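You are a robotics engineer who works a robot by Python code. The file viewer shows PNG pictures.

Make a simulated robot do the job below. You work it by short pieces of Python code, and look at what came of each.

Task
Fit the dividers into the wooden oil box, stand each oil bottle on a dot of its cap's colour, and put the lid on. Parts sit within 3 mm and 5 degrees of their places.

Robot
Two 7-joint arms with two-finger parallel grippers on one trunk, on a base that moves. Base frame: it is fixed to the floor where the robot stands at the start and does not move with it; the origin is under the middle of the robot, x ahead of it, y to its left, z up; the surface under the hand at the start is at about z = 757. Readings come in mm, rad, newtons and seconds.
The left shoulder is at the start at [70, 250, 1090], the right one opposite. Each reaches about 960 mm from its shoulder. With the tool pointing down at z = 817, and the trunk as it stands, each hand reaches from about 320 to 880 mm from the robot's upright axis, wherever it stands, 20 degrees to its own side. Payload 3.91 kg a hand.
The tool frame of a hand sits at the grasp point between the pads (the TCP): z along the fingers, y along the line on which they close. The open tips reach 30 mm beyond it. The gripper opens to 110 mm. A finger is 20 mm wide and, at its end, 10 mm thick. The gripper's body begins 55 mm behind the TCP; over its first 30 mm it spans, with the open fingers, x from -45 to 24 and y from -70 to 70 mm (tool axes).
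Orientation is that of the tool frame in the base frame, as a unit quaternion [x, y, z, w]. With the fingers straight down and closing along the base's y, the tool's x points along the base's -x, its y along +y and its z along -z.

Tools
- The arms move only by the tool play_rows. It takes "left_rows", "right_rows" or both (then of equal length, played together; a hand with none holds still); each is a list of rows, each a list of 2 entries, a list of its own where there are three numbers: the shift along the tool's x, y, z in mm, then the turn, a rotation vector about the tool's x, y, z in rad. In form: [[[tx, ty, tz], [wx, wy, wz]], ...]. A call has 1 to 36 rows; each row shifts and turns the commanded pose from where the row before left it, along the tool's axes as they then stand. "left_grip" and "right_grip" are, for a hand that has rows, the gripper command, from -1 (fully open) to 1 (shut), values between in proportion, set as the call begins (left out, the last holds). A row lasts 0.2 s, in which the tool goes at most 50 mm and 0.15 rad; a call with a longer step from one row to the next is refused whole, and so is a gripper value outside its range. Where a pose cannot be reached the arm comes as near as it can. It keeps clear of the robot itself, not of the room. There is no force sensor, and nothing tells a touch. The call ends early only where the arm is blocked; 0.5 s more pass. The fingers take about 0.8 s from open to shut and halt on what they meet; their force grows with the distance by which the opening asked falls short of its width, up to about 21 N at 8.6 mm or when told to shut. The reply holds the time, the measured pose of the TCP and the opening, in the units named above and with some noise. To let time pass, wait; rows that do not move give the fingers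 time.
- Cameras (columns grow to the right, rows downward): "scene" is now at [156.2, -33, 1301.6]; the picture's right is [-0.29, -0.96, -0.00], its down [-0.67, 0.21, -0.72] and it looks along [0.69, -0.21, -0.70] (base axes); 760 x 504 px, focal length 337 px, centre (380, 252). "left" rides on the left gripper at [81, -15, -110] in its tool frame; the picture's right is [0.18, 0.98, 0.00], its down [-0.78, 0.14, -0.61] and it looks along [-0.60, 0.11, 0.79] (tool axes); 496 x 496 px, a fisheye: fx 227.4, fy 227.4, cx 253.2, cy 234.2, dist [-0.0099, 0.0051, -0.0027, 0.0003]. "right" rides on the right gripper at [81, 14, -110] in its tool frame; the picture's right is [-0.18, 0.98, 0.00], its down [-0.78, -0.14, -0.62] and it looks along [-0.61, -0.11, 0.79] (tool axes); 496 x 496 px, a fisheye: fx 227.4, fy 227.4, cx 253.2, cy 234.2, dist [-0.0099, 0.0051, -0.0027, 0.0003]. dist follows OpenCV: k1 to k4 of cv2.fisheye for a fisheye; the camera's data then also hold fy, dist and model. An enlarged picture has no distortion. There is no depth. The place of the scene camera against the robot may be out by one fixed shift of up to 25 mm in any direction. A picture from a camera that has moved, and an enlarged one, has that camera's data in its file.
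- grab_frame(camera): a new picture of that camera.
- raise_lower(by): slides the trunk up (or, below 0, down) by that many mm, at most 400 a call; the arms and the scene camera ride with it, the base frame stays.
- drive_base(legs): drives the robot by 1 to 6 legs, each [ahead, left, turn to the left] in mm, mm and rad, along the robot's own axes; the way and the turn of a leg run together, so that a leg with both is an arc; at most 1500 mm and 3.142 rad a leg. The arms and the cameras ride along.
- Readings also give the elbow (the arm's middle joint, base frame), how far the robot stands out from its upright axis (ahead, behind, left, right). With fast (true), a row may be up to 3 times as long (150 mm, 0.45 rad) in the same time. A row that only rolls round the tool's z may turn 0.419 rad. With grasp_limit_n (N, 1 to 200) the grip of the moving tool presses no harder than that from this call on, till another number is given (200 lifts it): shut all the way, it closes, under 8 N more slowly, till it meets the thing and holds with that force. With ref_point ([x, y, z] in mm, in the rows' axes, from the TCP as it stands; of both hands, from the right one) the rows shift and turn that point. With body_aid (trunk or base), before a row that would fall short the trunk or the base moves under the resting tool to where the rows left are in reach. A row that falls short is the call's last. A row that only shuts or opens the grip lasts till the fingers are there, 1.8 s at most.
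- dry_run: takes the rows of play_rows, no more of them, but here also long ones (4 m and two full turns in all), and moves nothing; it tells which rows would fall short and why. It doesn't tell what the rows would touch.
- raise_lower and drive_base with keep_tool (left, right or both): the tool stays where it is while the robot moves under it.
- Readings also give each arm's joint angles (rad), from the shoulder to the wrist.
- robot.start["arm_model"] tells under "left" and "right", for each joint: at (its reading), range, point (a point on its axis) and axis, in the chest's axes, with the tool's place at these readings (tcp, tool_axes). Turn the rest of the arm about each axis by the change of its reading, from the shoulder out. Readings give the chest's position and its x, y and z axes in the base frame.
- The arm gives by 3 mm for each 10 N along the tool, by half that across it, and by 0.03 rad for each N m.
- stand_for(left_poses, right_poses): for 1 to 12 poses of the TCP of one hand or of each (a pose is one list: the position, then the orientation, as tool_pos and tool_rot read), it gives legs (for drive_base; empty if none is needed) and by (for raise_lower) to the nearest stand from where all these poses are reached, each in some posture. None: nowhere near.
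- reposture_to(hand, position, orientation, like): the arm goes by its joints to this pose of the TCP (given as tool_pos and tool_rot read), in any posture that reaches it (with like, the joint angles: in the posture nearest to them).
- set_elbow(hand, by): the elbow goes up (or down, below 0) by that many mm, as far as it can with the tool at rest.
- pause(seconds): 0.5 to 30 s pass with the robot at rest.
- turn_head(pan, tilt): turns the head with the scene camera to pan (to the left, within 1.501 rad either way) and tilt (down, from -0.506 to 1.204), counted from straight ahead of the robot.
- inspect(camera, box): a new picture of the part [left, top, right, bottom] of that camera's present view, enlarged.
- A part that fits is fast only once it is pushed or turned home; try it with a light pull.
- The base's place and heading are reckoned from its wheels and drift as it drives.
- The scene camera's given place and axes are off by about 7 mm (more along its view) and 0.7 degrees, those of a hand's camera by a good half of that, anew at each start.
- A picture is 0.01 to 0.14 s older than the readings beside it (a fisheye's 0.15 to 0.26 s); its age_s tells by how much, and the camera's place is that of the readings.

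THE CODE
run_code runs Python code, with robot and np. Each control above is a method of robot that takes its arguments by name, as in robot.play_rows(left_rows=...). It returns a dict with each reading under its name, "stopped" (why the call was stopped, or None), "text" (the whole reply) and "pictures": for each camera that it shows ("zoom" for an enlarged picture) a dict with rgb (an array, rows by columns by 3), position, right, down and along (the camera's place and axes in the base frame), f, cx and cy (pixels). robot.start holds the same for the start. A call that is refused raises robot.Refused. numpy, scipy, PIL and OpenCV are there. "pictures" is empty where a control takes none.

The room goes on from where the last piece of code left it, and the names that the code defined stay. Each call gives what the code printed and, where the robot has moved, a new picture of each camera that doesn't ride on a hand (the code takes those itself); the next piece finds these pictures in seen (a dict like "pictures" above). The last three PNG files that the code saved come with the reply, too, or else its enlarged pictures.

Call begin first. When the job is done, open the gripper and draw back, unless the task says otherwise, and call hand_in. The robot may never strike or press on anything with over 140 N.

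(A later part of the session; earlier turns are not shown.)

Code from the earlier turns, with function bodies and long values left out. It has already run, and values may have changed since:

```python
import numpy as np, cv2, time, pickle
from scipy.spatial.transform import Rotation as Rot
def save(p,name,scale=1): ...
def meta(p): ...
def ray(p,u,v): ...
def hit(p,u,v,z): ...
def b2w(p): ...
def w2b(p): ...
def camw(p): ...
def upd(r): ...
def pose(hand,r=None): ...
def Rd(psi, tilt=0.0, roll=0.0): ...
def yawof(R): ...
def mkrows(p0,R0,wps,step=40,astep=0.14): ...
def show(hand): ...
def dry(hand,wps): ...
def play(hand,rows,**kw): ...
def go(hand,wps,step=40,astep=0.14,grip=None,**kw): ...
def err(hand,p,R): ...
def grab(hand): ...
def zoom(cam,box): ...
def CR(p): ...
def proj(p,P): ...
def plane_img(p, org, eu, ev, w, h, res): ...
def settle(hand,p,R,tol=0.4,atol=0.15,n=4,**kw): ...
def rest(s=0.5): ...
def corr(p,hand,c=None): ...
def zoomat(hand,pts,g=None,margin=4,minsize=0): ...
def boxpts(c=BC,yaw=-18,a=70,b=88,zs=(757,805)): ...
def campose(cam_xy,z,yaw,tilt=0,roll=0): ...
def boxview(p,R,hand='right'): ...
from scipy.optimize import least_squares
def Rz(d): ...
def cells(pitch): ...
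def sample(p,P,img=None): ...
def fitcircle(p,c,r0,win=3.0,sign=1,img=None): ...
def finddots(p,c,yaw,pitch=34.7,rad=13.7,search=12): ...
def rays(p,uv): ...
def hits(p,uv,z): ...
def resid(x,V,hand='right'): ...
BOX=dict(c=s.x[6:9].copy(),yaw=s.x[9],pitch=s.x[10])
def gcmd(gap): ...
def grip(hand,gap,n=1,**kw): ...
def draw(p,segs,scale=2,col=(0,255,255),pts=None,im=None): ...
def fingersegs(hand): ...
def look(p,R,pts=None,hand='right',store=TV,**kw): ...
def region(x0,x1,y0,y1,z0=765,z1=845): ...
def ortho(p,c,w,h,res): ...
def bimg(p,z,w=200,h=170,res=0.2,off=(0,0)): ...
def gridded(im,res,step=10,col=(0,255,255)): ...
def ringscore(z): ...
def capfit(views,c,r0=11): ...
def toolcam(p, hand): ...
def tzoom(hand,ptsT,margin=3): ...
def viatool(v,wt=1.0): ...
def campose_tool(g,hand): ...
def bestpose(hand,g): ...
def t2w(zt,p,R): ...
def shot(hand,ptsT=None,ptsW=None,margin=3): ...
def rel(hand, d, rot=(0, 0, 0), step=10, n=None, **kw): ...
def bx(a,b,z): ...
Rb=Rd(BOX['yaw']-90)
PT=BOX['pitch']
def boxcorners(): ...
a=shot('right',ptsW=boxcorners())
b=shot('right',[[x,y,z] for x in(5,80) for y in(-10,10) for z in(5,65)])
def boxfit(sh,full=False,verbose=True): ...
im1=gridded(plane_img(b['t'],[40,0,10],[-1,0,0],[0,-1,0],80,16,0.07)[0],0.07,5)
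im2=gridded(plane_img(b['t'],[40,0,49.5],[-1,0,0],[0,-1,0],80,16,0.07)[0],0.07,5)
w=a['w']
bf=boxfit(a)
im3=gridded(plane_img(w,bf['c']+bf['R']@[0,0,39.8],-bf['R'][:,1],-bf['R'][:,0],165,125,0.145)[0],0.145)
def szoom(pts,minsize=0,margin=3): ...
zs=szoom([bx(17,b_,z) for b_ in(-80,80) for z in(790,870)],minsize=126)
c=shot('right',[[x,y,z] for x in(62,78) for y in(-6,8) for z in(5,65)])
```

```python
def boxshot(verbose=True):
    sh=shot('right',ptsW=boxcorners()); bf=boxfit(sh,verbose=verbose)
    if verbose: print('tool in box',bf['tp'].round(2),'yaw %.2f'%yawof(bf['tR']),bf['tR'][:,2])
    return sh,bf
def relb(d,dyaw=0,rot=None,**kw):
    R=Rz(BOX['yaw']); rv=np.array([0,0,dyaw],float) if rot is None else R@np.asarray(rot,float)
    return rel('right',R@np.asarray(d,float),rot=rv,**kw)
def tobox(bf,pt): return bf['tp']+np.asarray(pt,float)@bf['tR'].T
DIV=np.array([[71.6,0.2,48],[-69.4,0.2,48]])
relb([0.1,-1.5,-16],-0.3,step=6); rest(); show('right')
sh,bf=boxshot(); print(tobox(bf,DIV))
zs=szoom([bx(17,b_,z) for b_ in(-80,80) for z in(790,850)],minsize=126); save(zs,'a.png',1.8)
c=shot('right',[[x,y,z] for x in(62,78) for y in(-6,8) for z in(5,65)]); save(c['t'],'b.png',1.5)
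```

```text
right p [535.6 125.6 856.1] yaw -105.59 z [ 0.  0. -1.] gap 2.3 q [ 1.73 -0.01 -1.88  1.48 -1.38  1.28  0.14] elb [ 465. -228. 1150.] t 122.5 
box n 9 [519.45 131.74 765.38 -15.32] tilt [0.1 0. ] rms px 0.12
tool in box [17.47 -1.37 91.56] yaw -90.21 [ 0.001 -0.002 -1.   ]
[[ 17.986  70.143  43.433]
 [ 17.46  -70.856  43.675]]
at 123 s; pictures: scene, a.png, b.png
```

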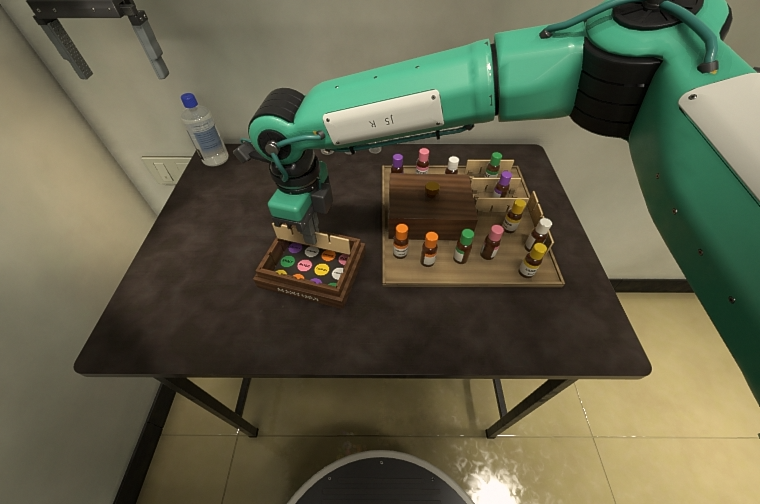

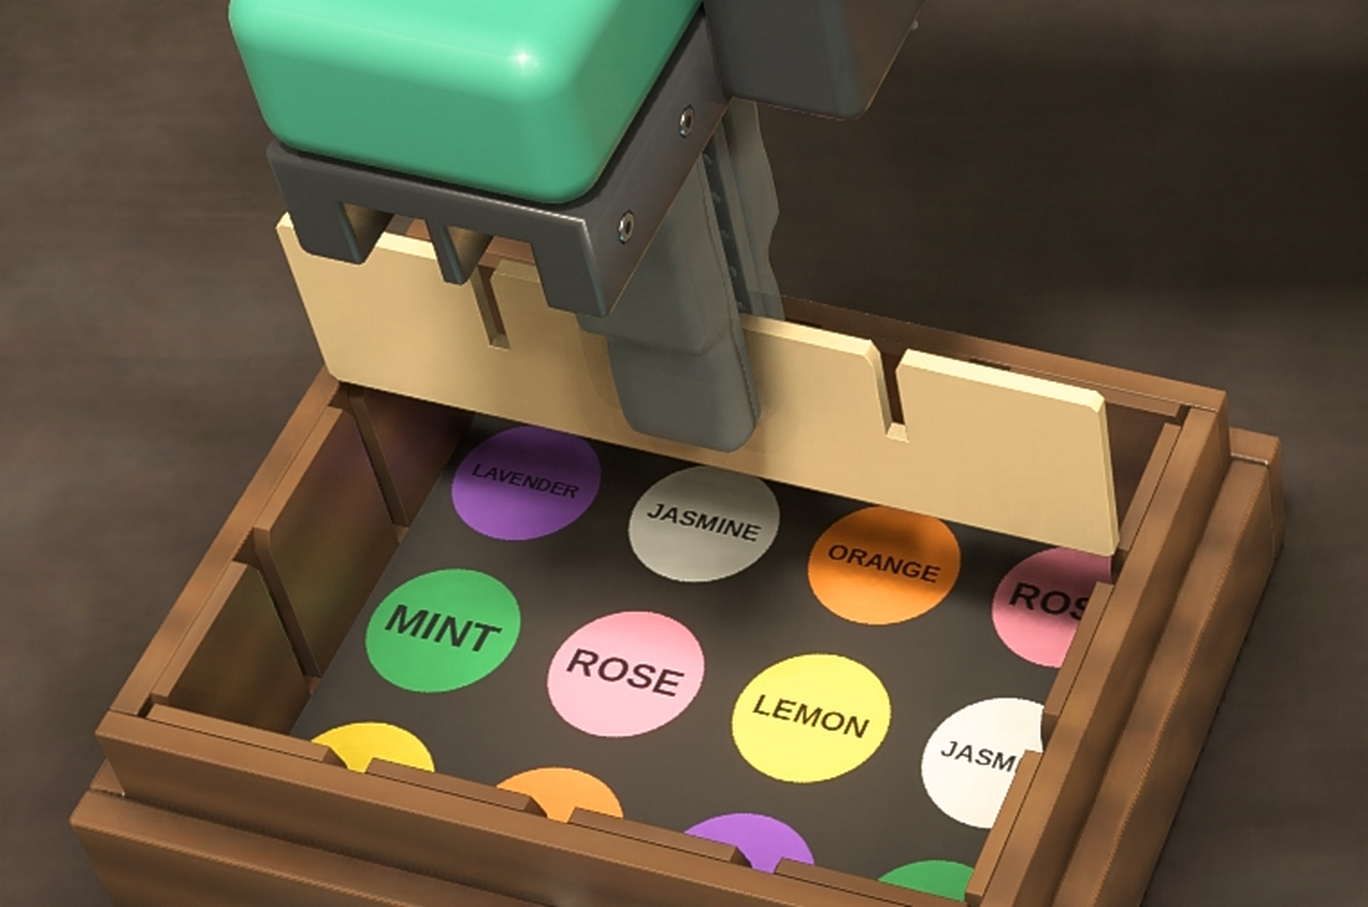

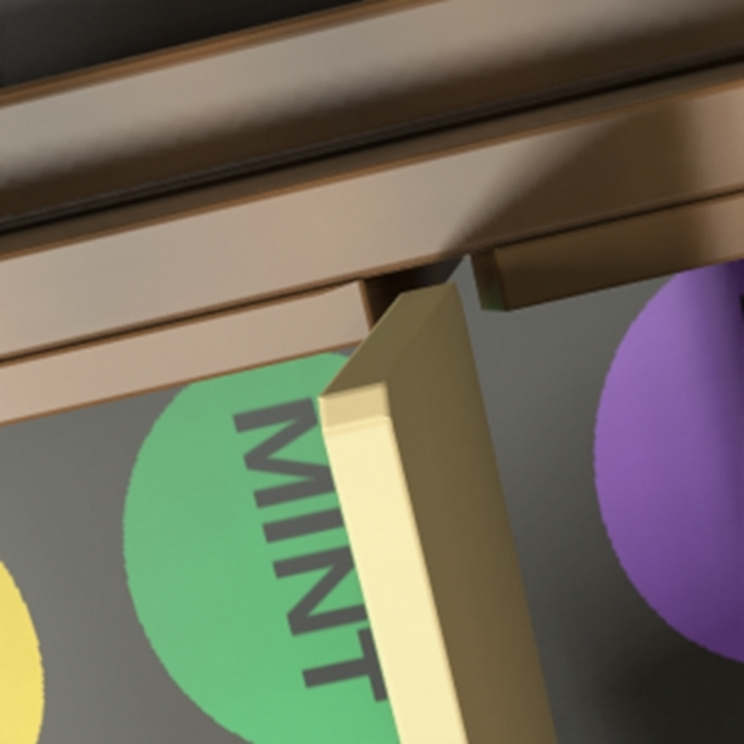

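```python
relb([-0.3,0.4,-2],0.1); relb([0,0,-10],step=2.5); rest(); show('right')
sh,bf=boxshot(); print(tobox(bf,DIV))
zs=szoom([bx(17,b_,z) for b_ in(-80,80) for z in(790,840)],minsize=126); save(zs,'a.png',1.5)
c=shot('right',[[x,y,z] for x in(62,78) for y in(-6,8) for z in(5,65)]); save(c['t'],'b.png',1.5)
```

```text
right p [535.5 126.5 844.6] yaw -105.48 z [ 0.  0. -1.] gap 2.3 q [ 1.71 -0.01 -1.89  1.48 -1.4   1.27  0.14] elb [ 467. -225. 1143.] t 124.8 
box n 9 [519.16 131.47 765.06 -15.39] tilt [0.11 0.01] rms px 0.12
tool in box [16.66 -0.8  79.75] yaw -90.14 [ 0.002 -0.002 -1.   ]
[[ 17.135  70.698  31.588]
 [ 16.787 -70.301  31.899]]
at 125 s; pictures: scene, a.png, b.png
```

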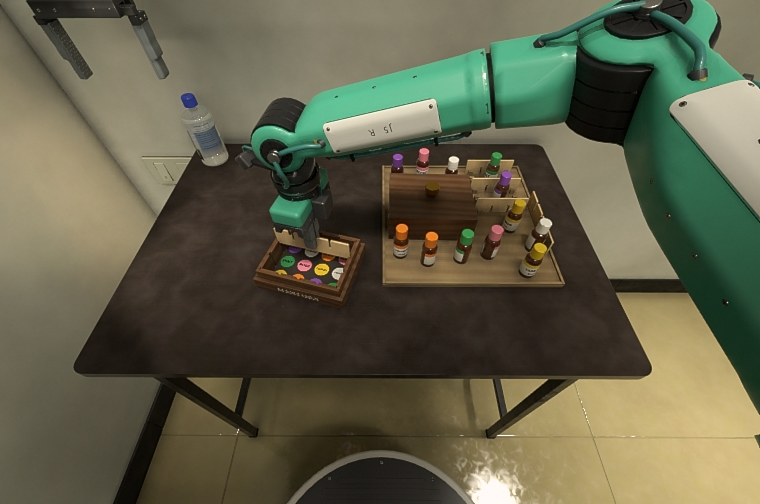

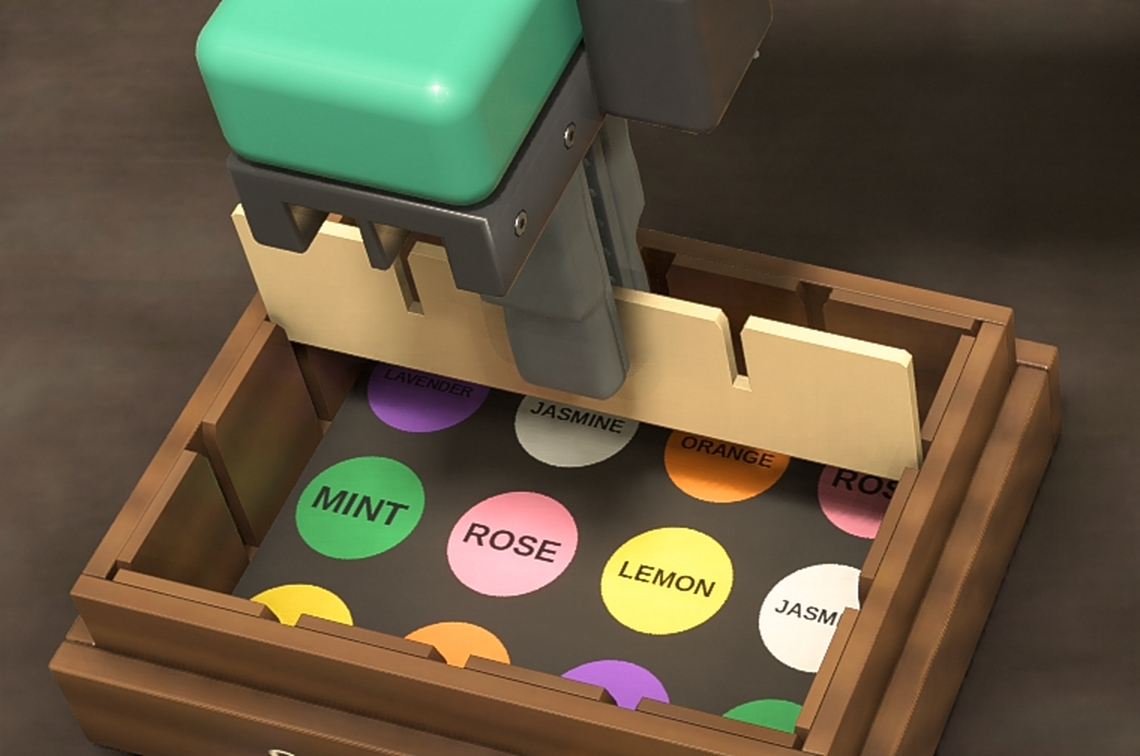

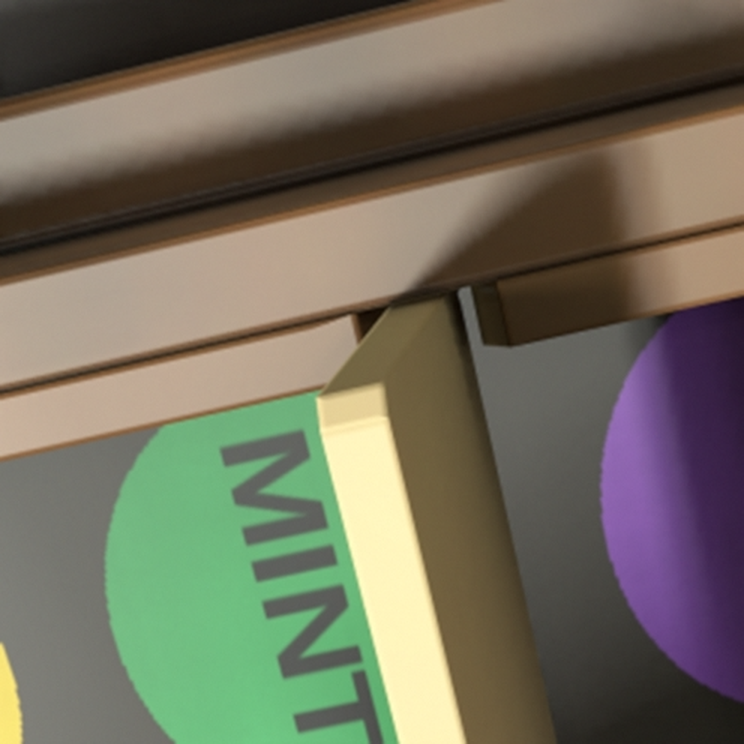

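```python
relb([0.4,-0.2,-28],0.0,step=4); rest(); show('right')
sh,bf=boxshot(); print(tobox(bf,DIV))
relb([0,0,-5],0.0,step=2); rest(); show('right')
sh,bf=boxshot(); print(tobox(bf,DIV))
zs=szoom([bx(0,b_,z) for b_ in(-80,80) for z in(770,820)],minsize=126); save(zs,'a.png',1.5)
c=shot('right',[[x,y,z] for x in(62,78) for y in(-6,8) for z in(5,65)]); save(c['t'],'b.png',1.5)
```

```text
right p [537.  126.  816.9] yaw -105.59 z [ 0.  0. -1.] gap 2.3 q [ 1.68 -0.03 -1.93  1.46 -1.42  1.23  0.14] elb [ 466. -218. 1134.] t 127.4 
box n 8 [519.72 131.76 764.87 -15.45] tilt [0.07 0.01] rms px 0.16
tool in box [17.61 -0.82 52.06] yaw -90.15 [ 0.002 -0.002 -1.   ]
[[ 18.066  70.687   3.926]
 [ 17.698 -70.313   4.201]]
right p [536.2 124.5 813. ] yaw -105.74 z [ 0.    -0.003 -1.   ] gap 2.3 q [ 1.67 -0.03 -1.93  1.46 -1.42  1.23  0.14] elb [ 467. -218. 1127.] t 128.8 
box n 7 [518.86 131.16 765.07 -15.44] tilt [ 0.08 -0.  ] rms px 0.16
tool in box [17.73 -1.26 47.68] yaw -90.18 [ 0.001 -0.003 -1.   ]
[[ 18.176  70.174  -0.559]
 [ 17.742 -70.824  -0.078]]
at 129 s; pictures: scene, a.png, b.png
```

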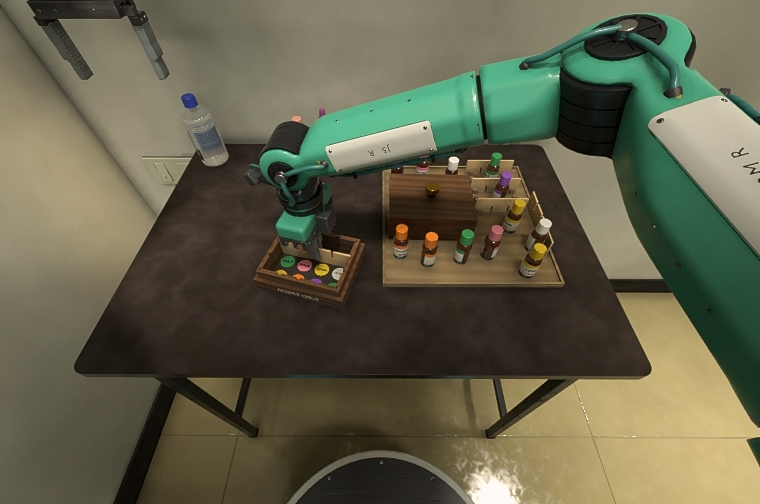

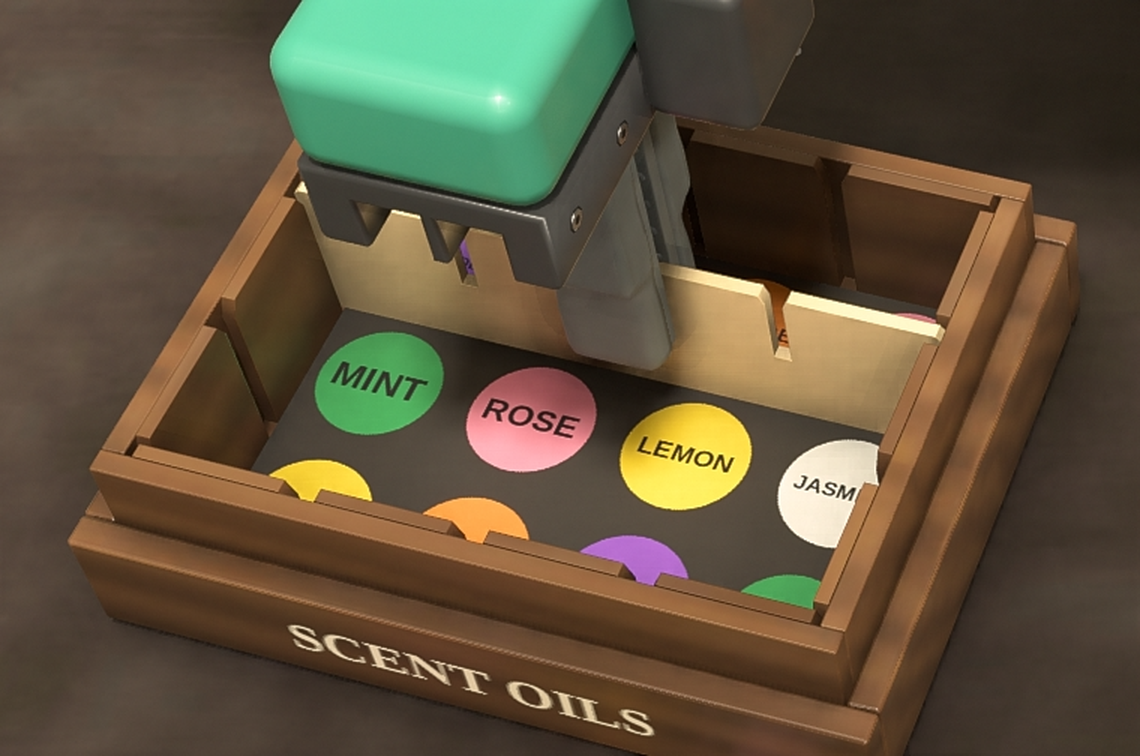

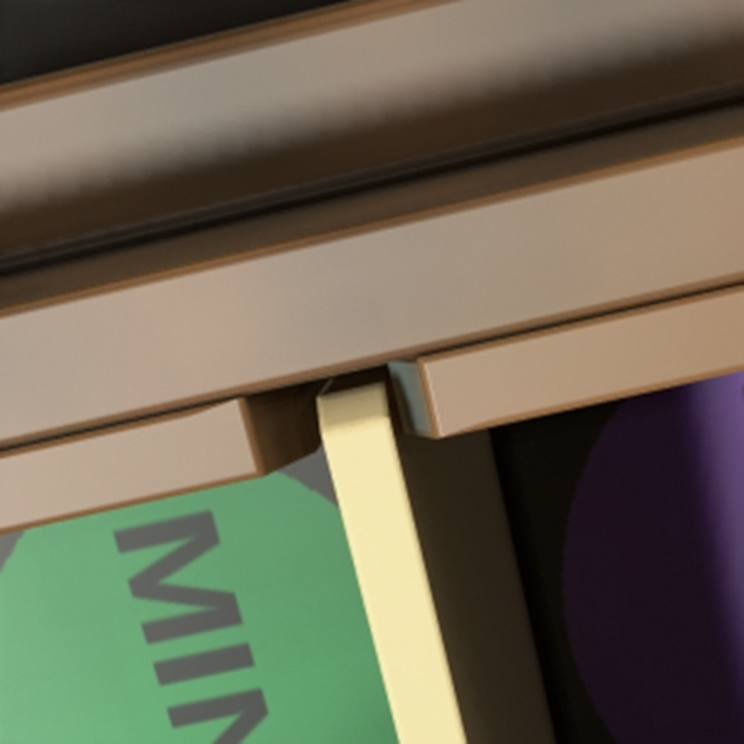

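```python
relb([-0.3,0.2,-1.5],0.0,step=2); rest(); show('right')
sh,bf=boxshot(); print(tobox(bf,DIV))
grip('right',14,n=2); 
rel('right',[0,0,30],step=8); rel('right',[0,0,50],step=25); rest(); show('right')
sh,bf=boxshot()
def boxtop(sh,bf,h=39.6,res=0.16): return gridded(plane_img(sh['w'],bf['c']+bf['R']@[0,0,h],-bf['R'][:,1],-bf['R'][:,0],170,130,res)[0],res)
save(boxtop(sh,bf),'b.png')
zs=szoom([bx(0,b_,z) for b_ in(-80,80) for z in(770,820)],minsize=126); save(zs,'a.png',1.5)
```

```text
right p [536.2 124.6 812.8] yaw -105.74 z [ 0.    -0.003 -1.   ] gap 2.3 q [ 1.67 -0.03 -1.93  1.46 -1.43  1.23  0.14] elb [ 467. -218. 1127.] t 129.7 
box n 8 [518.89 131.23 765.09 -15.45] tilt [0.09 0.  ] rms px 0.15
tool in box [17.67 -1.29 47.45] yaw -90.17 [ 0.001 -0.004 -1.   ]
[[ 18.133  70.119  -0.828]
 [ 17.718 -70.879  -0.283]]
right p [535.1 124.2 890.8] yaw -105.74 z [-0.003  0.003 -1.   ] gap 13.4 q [ 1.77  0.   -1.84  1.5  -1.35  1.32  0.14] elb [ 461. -231. 1169.] t 133.1 
box n 12 [518.8  131.46 765.94 -15.5 ] tilt [0.08 0.01] rms px 0.14
tool in box [ 17.18  -2.51 124.75] yaw -90.17 [-0.001  0.001 -1.   ]
at 133 s; pictures: scene, b.png, a.png
```

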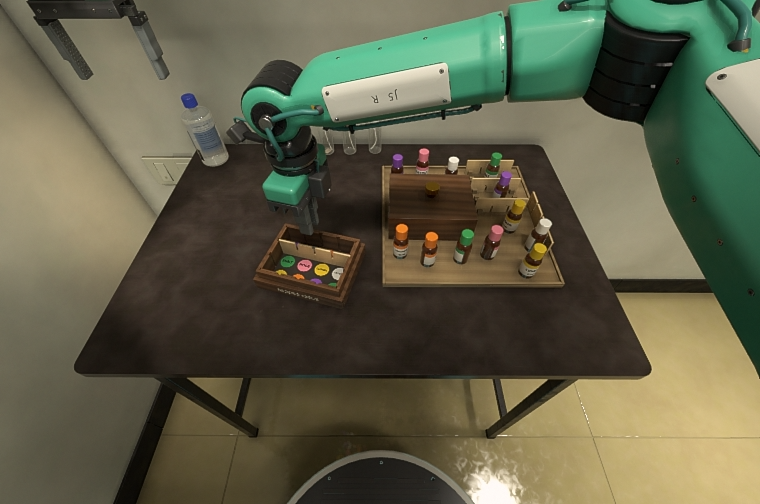

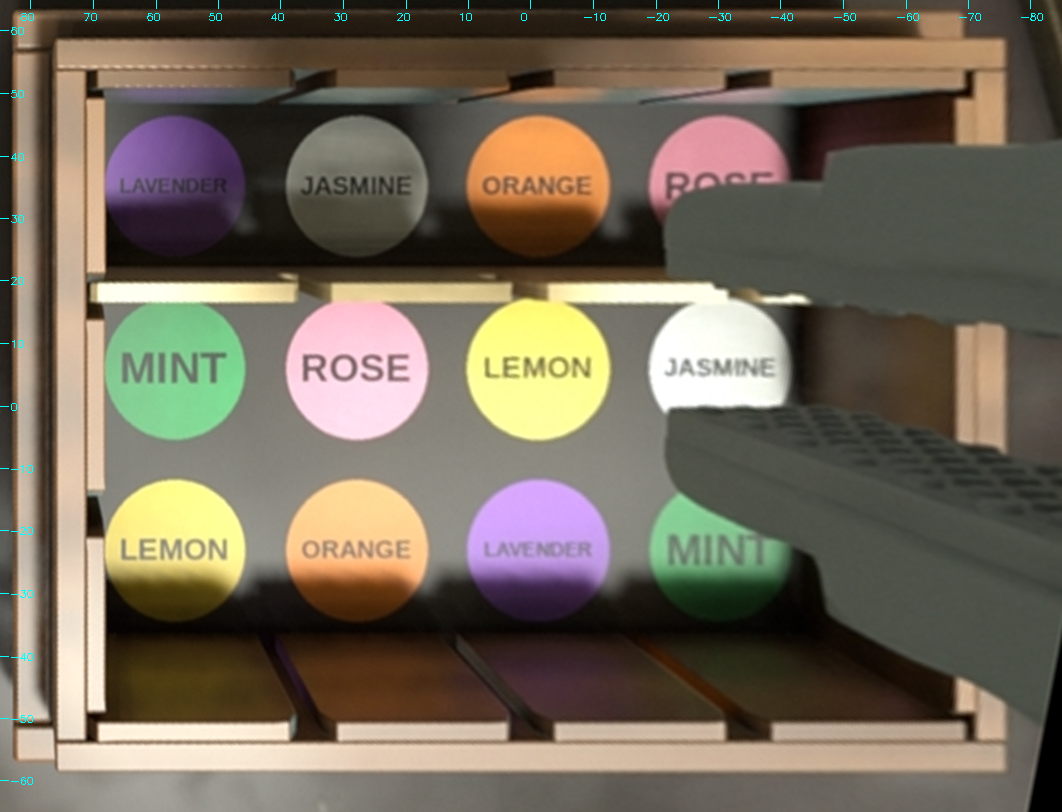

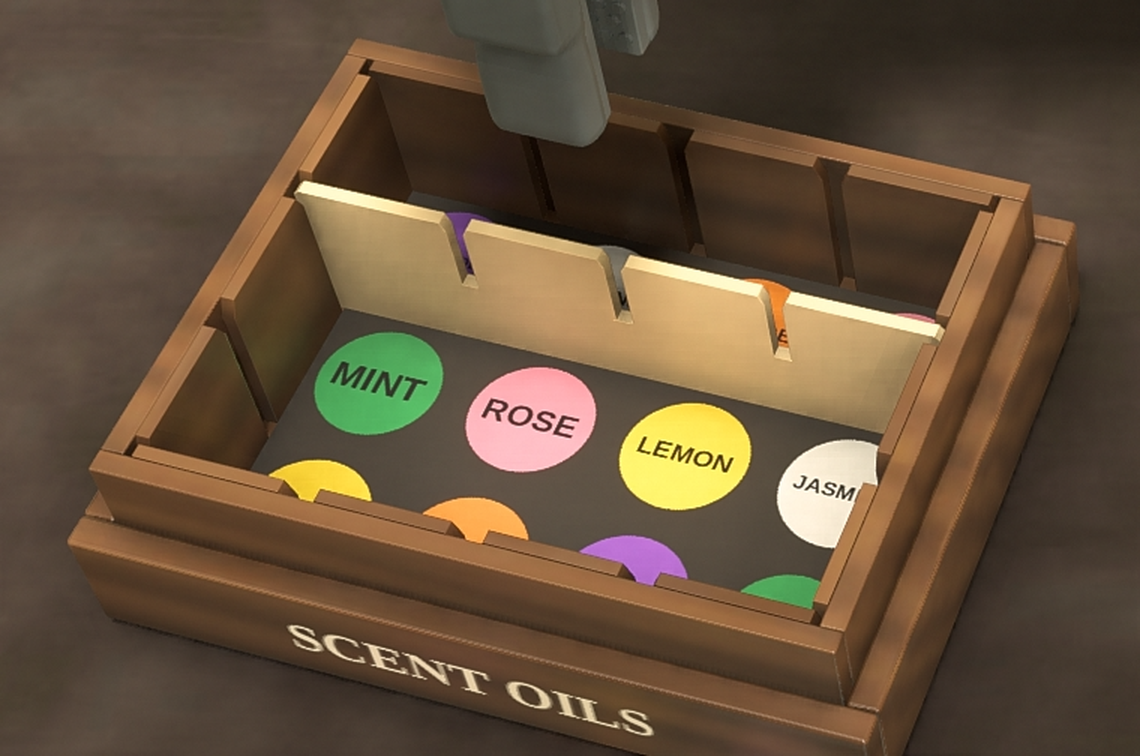

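```python
BOX['c'][:]=[519.2,131.5,765.4]; BOX['yaw']=-15.42; BOX['rim']=805.0
go('right',[([560,-50,930],Rd(-130)),([615,-335,900],Rd(-180))],grip=gcmd(16),astep=0.149); rest(); show('right')
sh=shot('right',ptsW=region(540,690,-300,-345,765,835)); 
save(gridded(plane_img(sh['w'],[615,-325,804],[1,0,0],[0,-1,0],180,70,0.15)[0],0.15),'a.png')
save(sh['w'],'b.png',2)
```

```text
right p [ 615.5 -334.8  901.2] yaw 179.98 z [-0.001  0.004 -1.   ] gap 15.9 q [ 1.93  0.89 -2.08  1.66 -1.36  1.33  0.69] elb [ 319. -548. 1174.] t 137.2
at 137 s; pictures: scene, a.png, b.png
```

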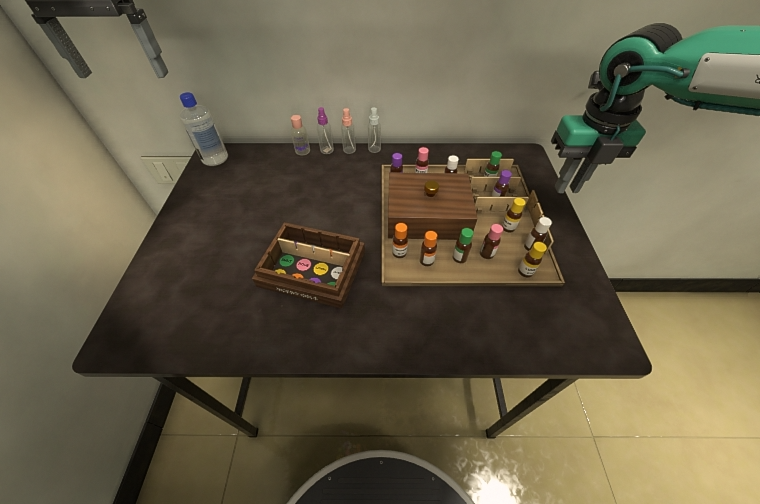

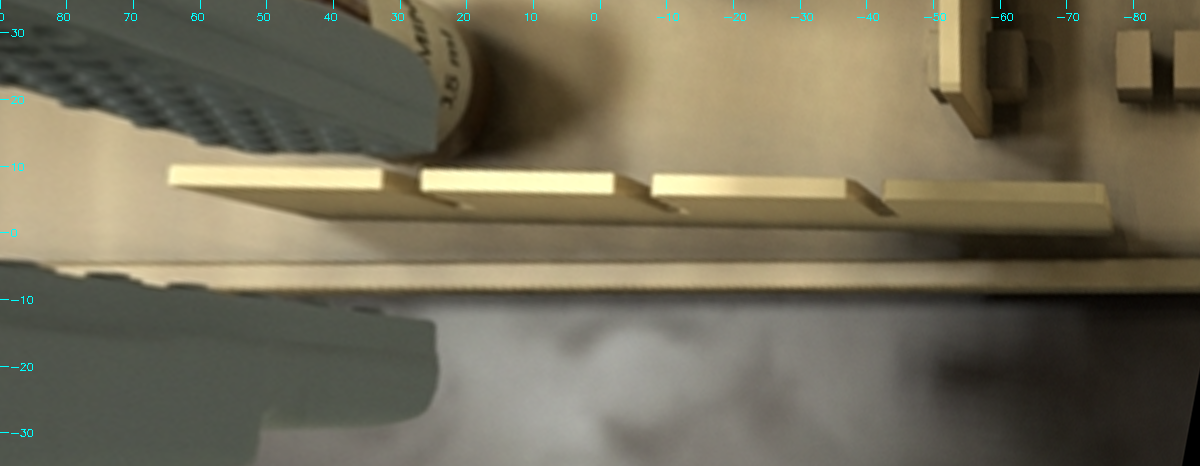

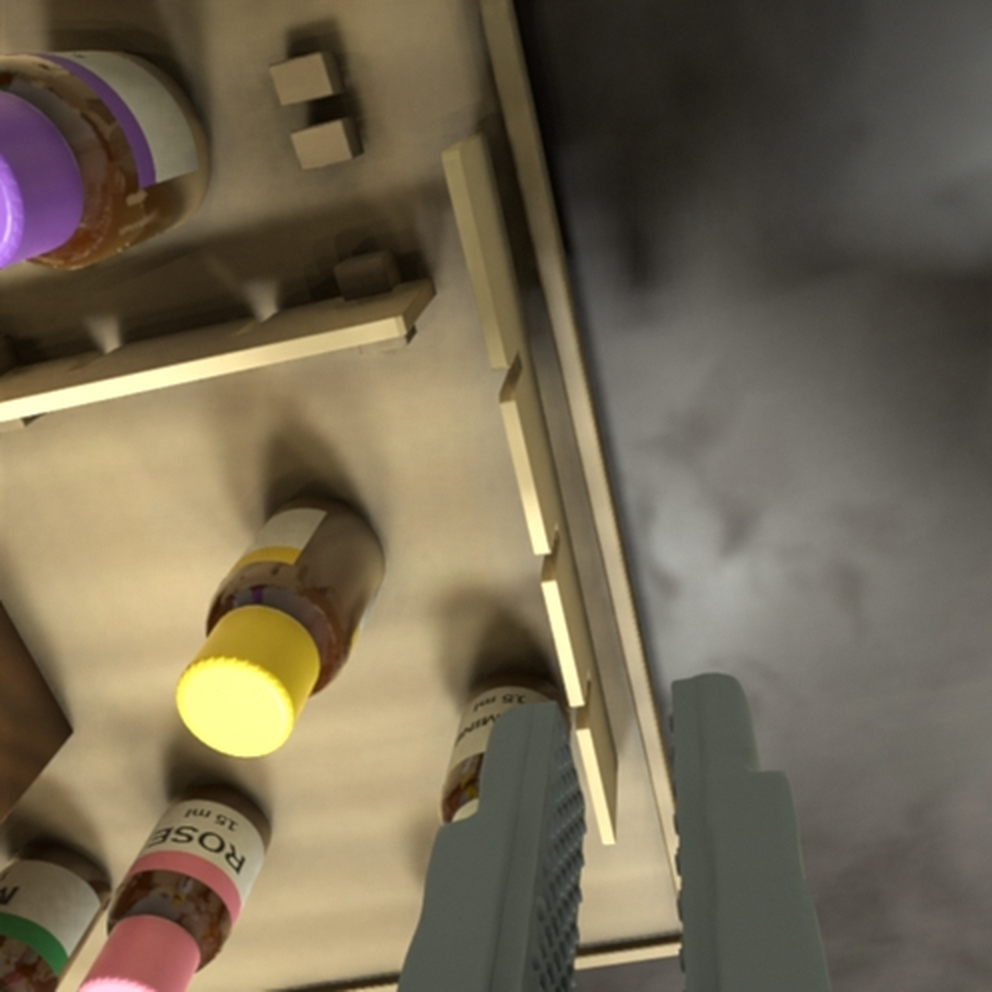

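```python
G2=np.array([620.2,-317.7,813.]); R2=Rd(-181.1)
go('right',[(G2+[0,0,70],R2),(G2+[0,0,35],R2,12)],step=15); rest(); show('right')
sh=shot('right',[[x,y,z] for x in(-75,75) for y in(-15,15) for z in(30,60)]); print(sh['p'],yawof(sh['R']))
zt_=sh['p'][2]-804
save(gridded(plane_img(sh['t'],[0,0,zt_],[-1,0,0],[0,-1,0],170,50,0.14)[0],0.14),'b.png')
```

```text
right p [ 618.7 -317.1  848.4] yaw 179.18 z [ 0.004 -0.007 -1.   ] gap 15.9 q [ 1.85  0.84 -2.11  1.65 -1.41  1.23  0.75] elb [ 342. -537. 1161.] t 139.0 
[ 619.092 -316.688  848.13 ] 179.21840141549714
at 139 s; pictures: scene, b.png
```

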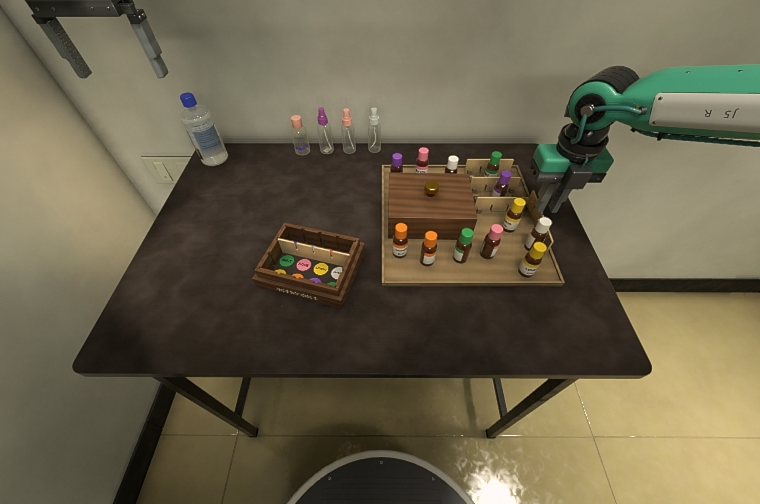

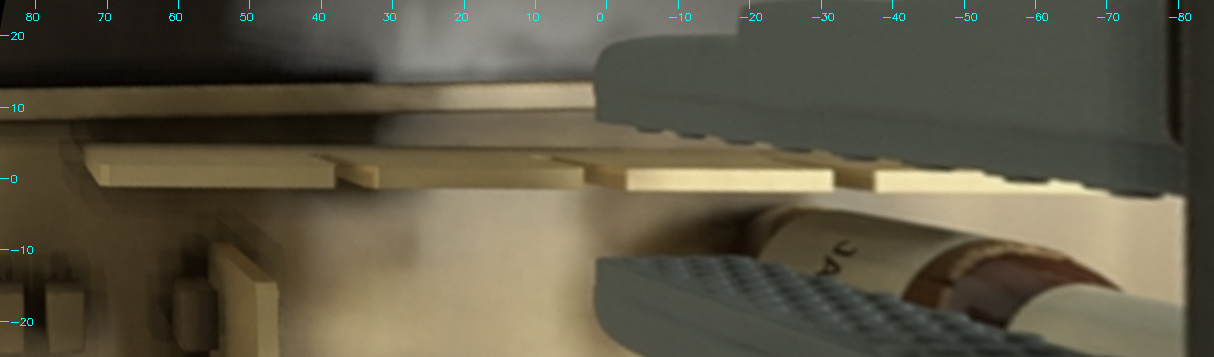

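```python
def lev(R,k=1.0): z=R[:,2]; return np.degrees([-z[1],z[0],0])*k
print(sh['R'][:,2])
rel('right',[0.2,-0.2,-35.5],rot=lev(sh['R'],0.8)+[0,0,-0.35],step=9); show('right')
a=shot('right',[[x,y,z] for x in(-15,75) for y in(-15,15) for z in(0,50)])
grip('right',0,n=2); show('right')
rel('right',[0,0,25],step=6); rel('right',[0,0,75],step=20); rest(); show('right')
b=shot('right',[[x,y,z] for x in(5,80) for y in(-10,10) for z in(5,65)])
save(np.hstack([a['t']['rgb'],b['t']['rgb']]),'a.png',1.4)
im1=gridded(plane_img(b['t'],[40,0,8.5],[-1,0,0],[0,-1,0],80,16,0.07)[0],0.07,5)
im2=gridded(plane_img(b['t'],[40,0,47],[-1,0,0],[0,-1,0],80,16,0.07)[0],0.07,5)
save(np.vstack([im1,im2]),'b.png')
```

```text
[ 0.004 -0.008 -1.   ]
right p [ 622.  -316.7  811.5] yaw 178.82 z [ 0.001  0.004 -1.   ] gap 15.9 q [ 1.78  0.83 -2.12  1.62 -1.44  1.17  0.76] elb [ 348. -529. 1144.] t 140.2 
right p [ 621.2 -316.7  811.4] yaw 178.82 z [ 0.001  0.004 -1.   ] gap 2.6 q [ 1.79  0.83 -2.12  1.63 -1.44  1.18  0.76] elb [ 349. -531. 1142.] t 141.0 
right p [ 623.2 -315.   911.9] yaw 178.82 z [ 0.001  0.004 -1.   ] gap 2.6 q [ 1.93  0.85 -2.06  1.65 -1.35  1.34  0.74] elb [ 334. -541. 1182.] t 144.2
at 144 s; pictures: scene, a.png, b.png
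```

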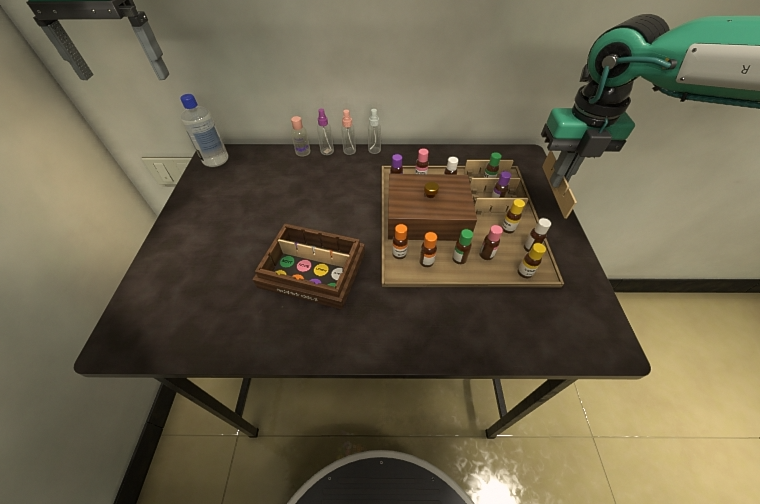

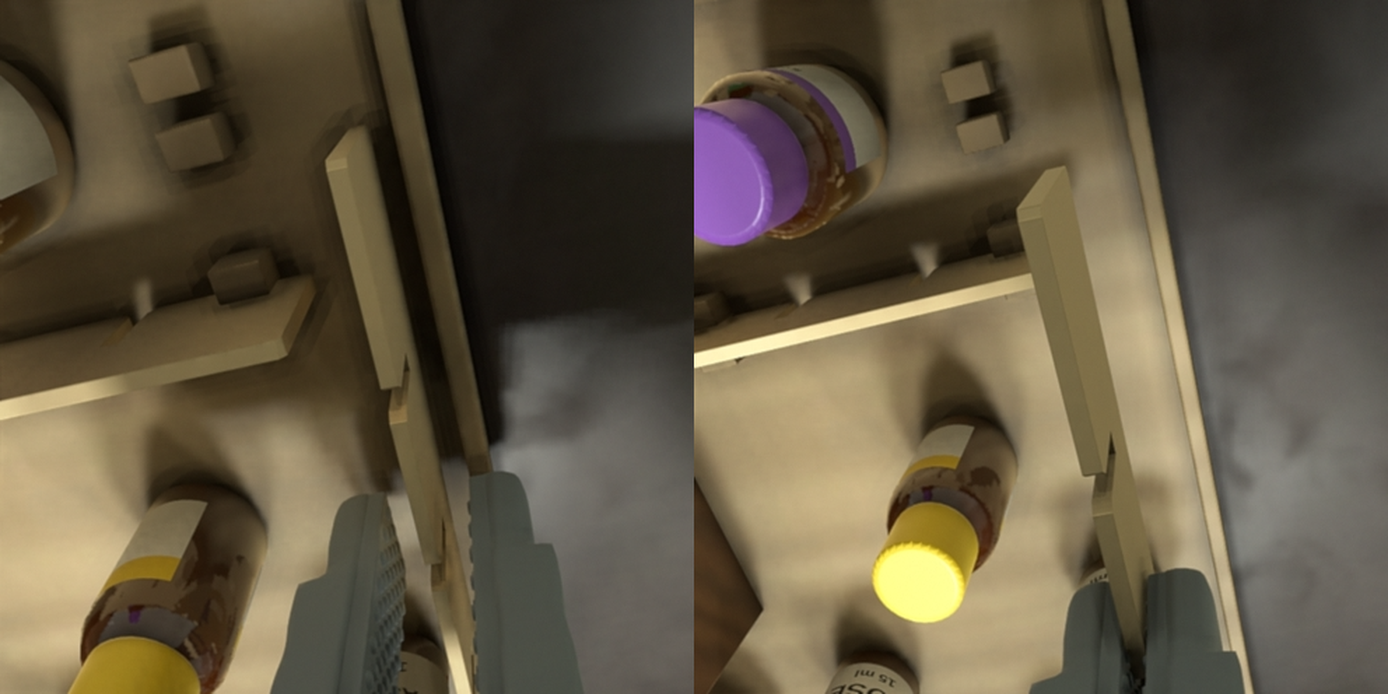

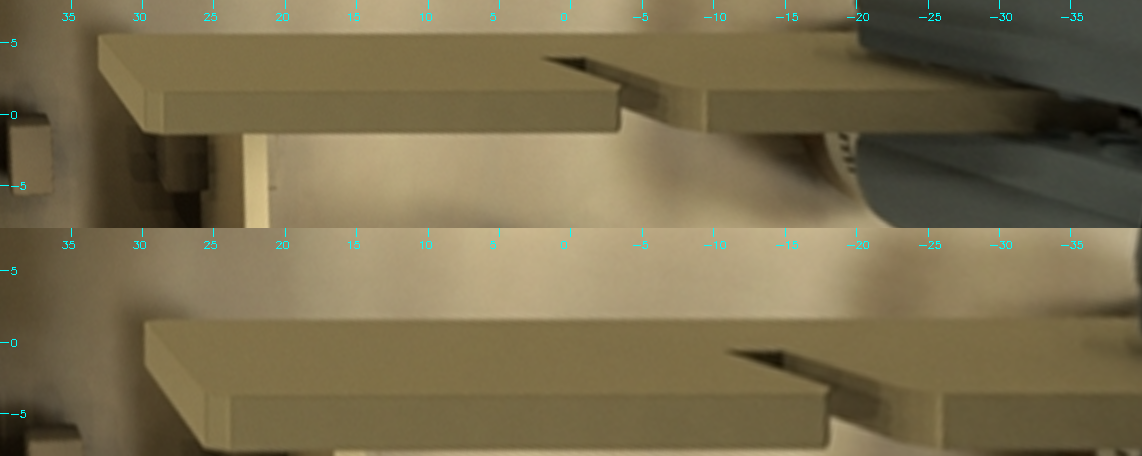

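```python
DIV=np.array([[70.0,0.2,46],[-71,0.2,46]])
def align(DIV,target,h,tol=0.35,n=3,maxd=6):
    """target: two box-frame xy points for the two bottom ends; h: height of bottom above floor"""
    T=np.asarray(target,float)
    for i in range(n+1):
        sh,bf=boxshot(False); P=tobox(bf,DIV)
        u=P[0,:2]-P[1,:2]; v=T[0]-T[1]; dy=np.degrees(np.arctan2(u[0]*v[1]-u[1]*v[0],u@v))
        Pc=bf['tp'][:2]+(P[:,:2].mean(0)-bf['tp'][:2])@Rz(dy)[:2,:2].T
        d=np.r_[T.mean(0)-Pc,h-P[:,2].mean()]
        print('box',bf['c'].round(1),round(bf['yaw'],2),'ends',P.round(2).tolist(),'d',d.round(2),'dyaw',round(dy,2),'tz',bf['tR'][:,2].round(3))
        if np.abs(P[:,:2]-T).max()<tol and abs(d[2])<1.0 or i==n: break
        if np.linalg.norm(d[:2])>maxd: print('too far'); return None
        relb(d,dy,step=6); rest()
    return sh,bf
Rb=Rd(BOX['yaw']-90)
go('right',[([560,-120,915],Rd(-140)),(bx(-PT/2,0,905),Rb),(bx(-PT/2,0,870),Rb,15)],step=35,astep=0.12); rest(); show('right')
TG=[[-PT/2,70.5],[-PT/2,-70.5]]
sh,bf=align(DIV,TG,44)
zs=szoom([bx(-17,b_,z) for b_ in(-80,80) for z in(790,850)],minsize=126); save(zs,'a.png',1.5)
c=shot('right',[[x,y,z] for x in(62,78) for y in(-6,8) for z in(5,65)]); save(c['t'],'b.png',1.2)
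```

```text
right p [503.9 134.1 868.3] yaw -105.74 z [ 0.002 -0.004 -1.   ] gap 2.6 q [ 1.77 -0.02 -1.86  1.56 -1.37  1.28  0.23] elb [ 459. -220. 1159.] t 149.0 
box [519.2 130.6 764.6] -15.37 ends [[-16.45, 69.02, 56.95], [-17.11, -71.98, 57.38]] d [ -0.64   1.48 -13.16] dyaw 0.27 tz [ 0.003 -0.003 -1.   ]
box [519.  131.6 765.1] -15.44 ends [[-18.45, 70.75, 43.15], [-17.79, -70.25, 43.96]] d [ 0.7  -0.25  0.44] dyaw -0.27 tz [ 0.004 -0.006 -1.   ]
box [518.5 131.  765.8] -15.37 ends [[-17.38, 69.66, 44.14], [-18.02, -71.34, 45.22]] d [ 0.28  0.84 -0.68] dyaw 0.26 tz [ 0.001 -0.008 -1.   ]
box [519.  131.1 765.1] -15.43 ends [[-16.45, 69.8, 42.96], [-17.1, -71.19, 44.0]] d [-0.65  0.69  0.52] dyaw 0.26 tz [ 0.003 -0.007 -1.   ]
at 152 s; pictures: scene, a.png, b.png
```

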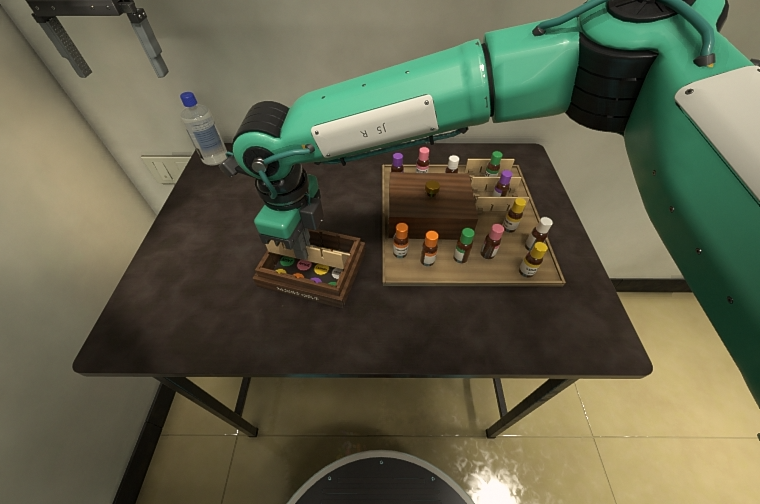

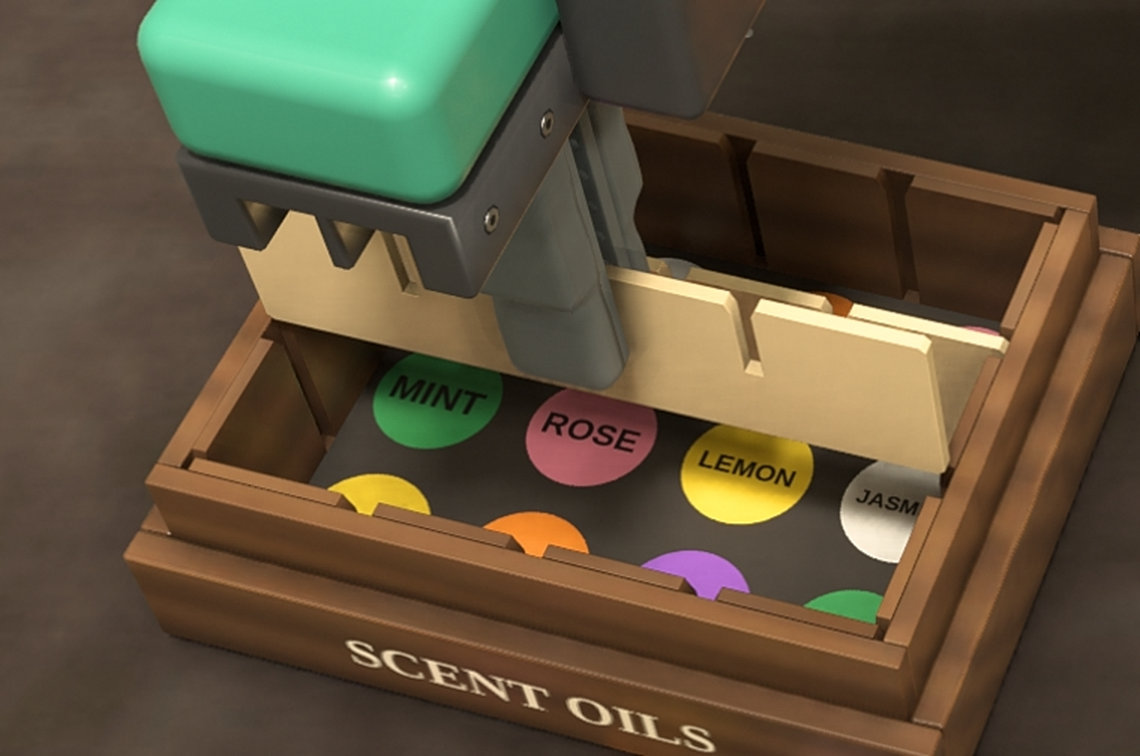

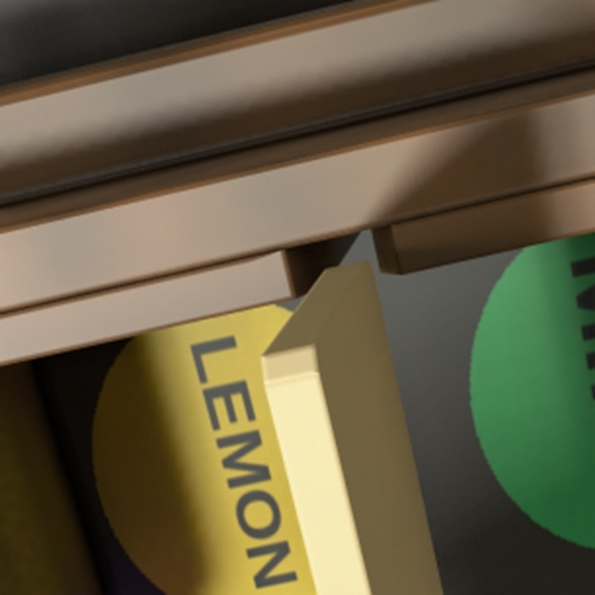

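```python
relb([-0.4,0.5,0],rot=[0.25,0.1,0]); rest()
sh,bf=boxshot(); P=tobox(bf,DIV); print(P)
e=P[:,:2]-np.array(TG)
if abs(e[:,1]).max()<0.8 and abs(e[:,0]).max()<1.3:
    relb([0,0,-12],step=2.5); rest(); show('right')
    sh,bf=boxshot(); print(tobox(bf,DIV))
zs=szoom([bx(-17,b_,z) for b_ in(-80,80) for z in(790,840)],minsize=126); save(zs,'a.png',1.5)
c=shot('right',[[x,y,z] for x in(62,78) for y in(-6,8) for z in(5,65)]); save(c['t'],'b.png',1.2)
```

```text
box n 8 [518.93 131.24 765.24 -15.38] tilt [ 0.05 -0.  ] rms px 0.1
tool in box [-17.44   1.35  89.56] yaw -89.74 [-0.001 -0.001 -1.   ]
[[-17.594  71.308  43.494]
 [-16.95  -69.69   43.622]]
at 154 s; pictures: scene, a.png, b.png
```

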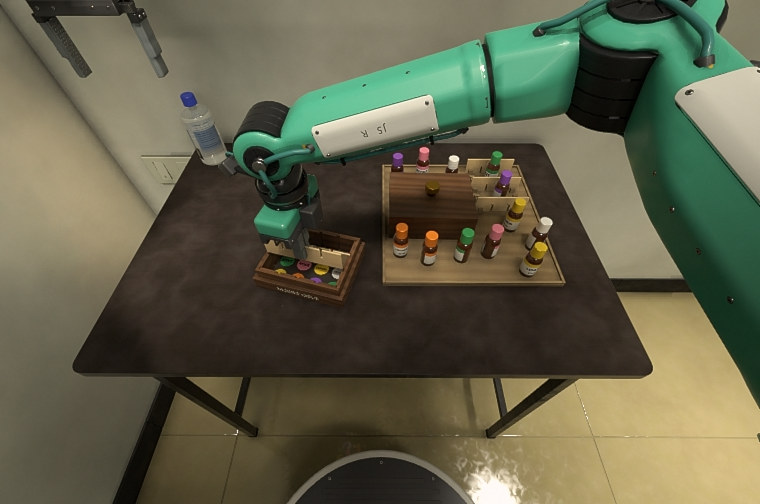

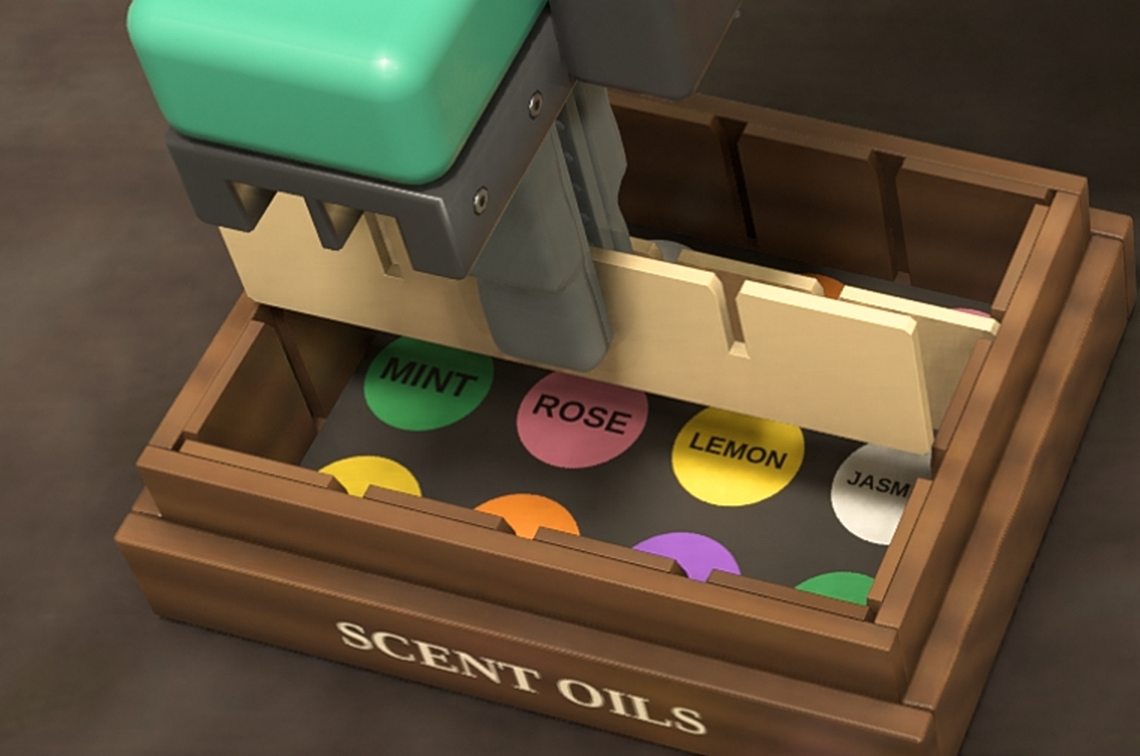

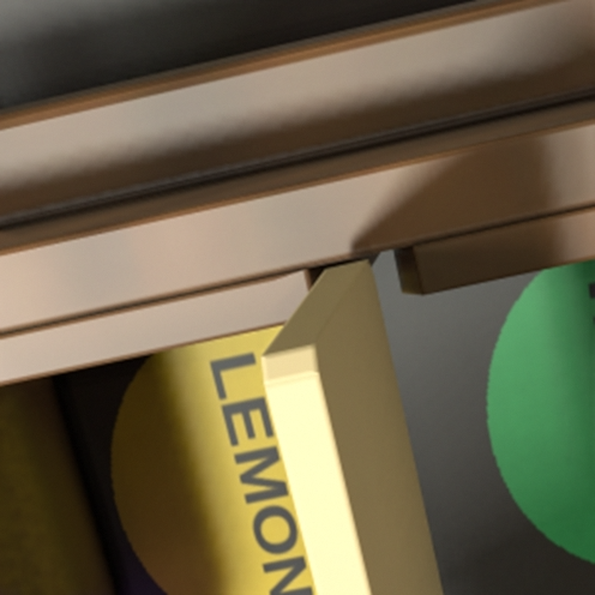

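```python
relb([0,-0.5,-2]); rest()
sh,bf=boxshot(); P=tobox(bf,DIV); print(P)
e=P[:,:2]-np.array(TG)
if abs(e[:,1]).max()<0.8 and abs(e[:,0]).max()<1.3:
    relb([-0.5*e[:,0].mean(),-0.5*e[:,1].mean(),-10],step=2); rest(); show('right')
    sh,bf=boxshot(); print(tobox(bf,DIV))
zs=szoom([bx(-17,b_,z) for b_ in(-80,80) for z in(790,840)],minsize=126); save(zs,'a.png',1.5)
c=shot('right',[[x,y,z] for x in(62,78) for y in(-6,8) for z in(5,65)]); save(c['t'],'b.png',1.2)
```

```text
box n 8 [518.66 131.09 765.43 -15.36] tilt [ 0.05 -0.  ] rms px 0.11
tool in box [-17.27   0.22  87.48] yaw -89.74 [-0.001 -0.001 -1.   ]
[[-17.425  70.17   41.399]
 [-16.795 -70.828  41.561]]
right p [503.7 136.7 842.7] yaw -105.12 z [ 0.  0. -1.] gap 2.6 q [ 1.73 -0.04 -1.89  1.55 -1.4   1.25  0.22] elb [ 463. -215. 1148.] t 156.5 
box n 7 [520.21 130.61 765.53 -15.42] tilt [0.05 0.01] rms px 0.12
tool in box [-17.61   0.84  76.47] yaw -89.72 [-0. -0. -1.]
[[-17.762  70.829  30.447]
 [-17.079 -70.169  30.496]]
at 157 s; pictures: scene, a.png, b.png
```

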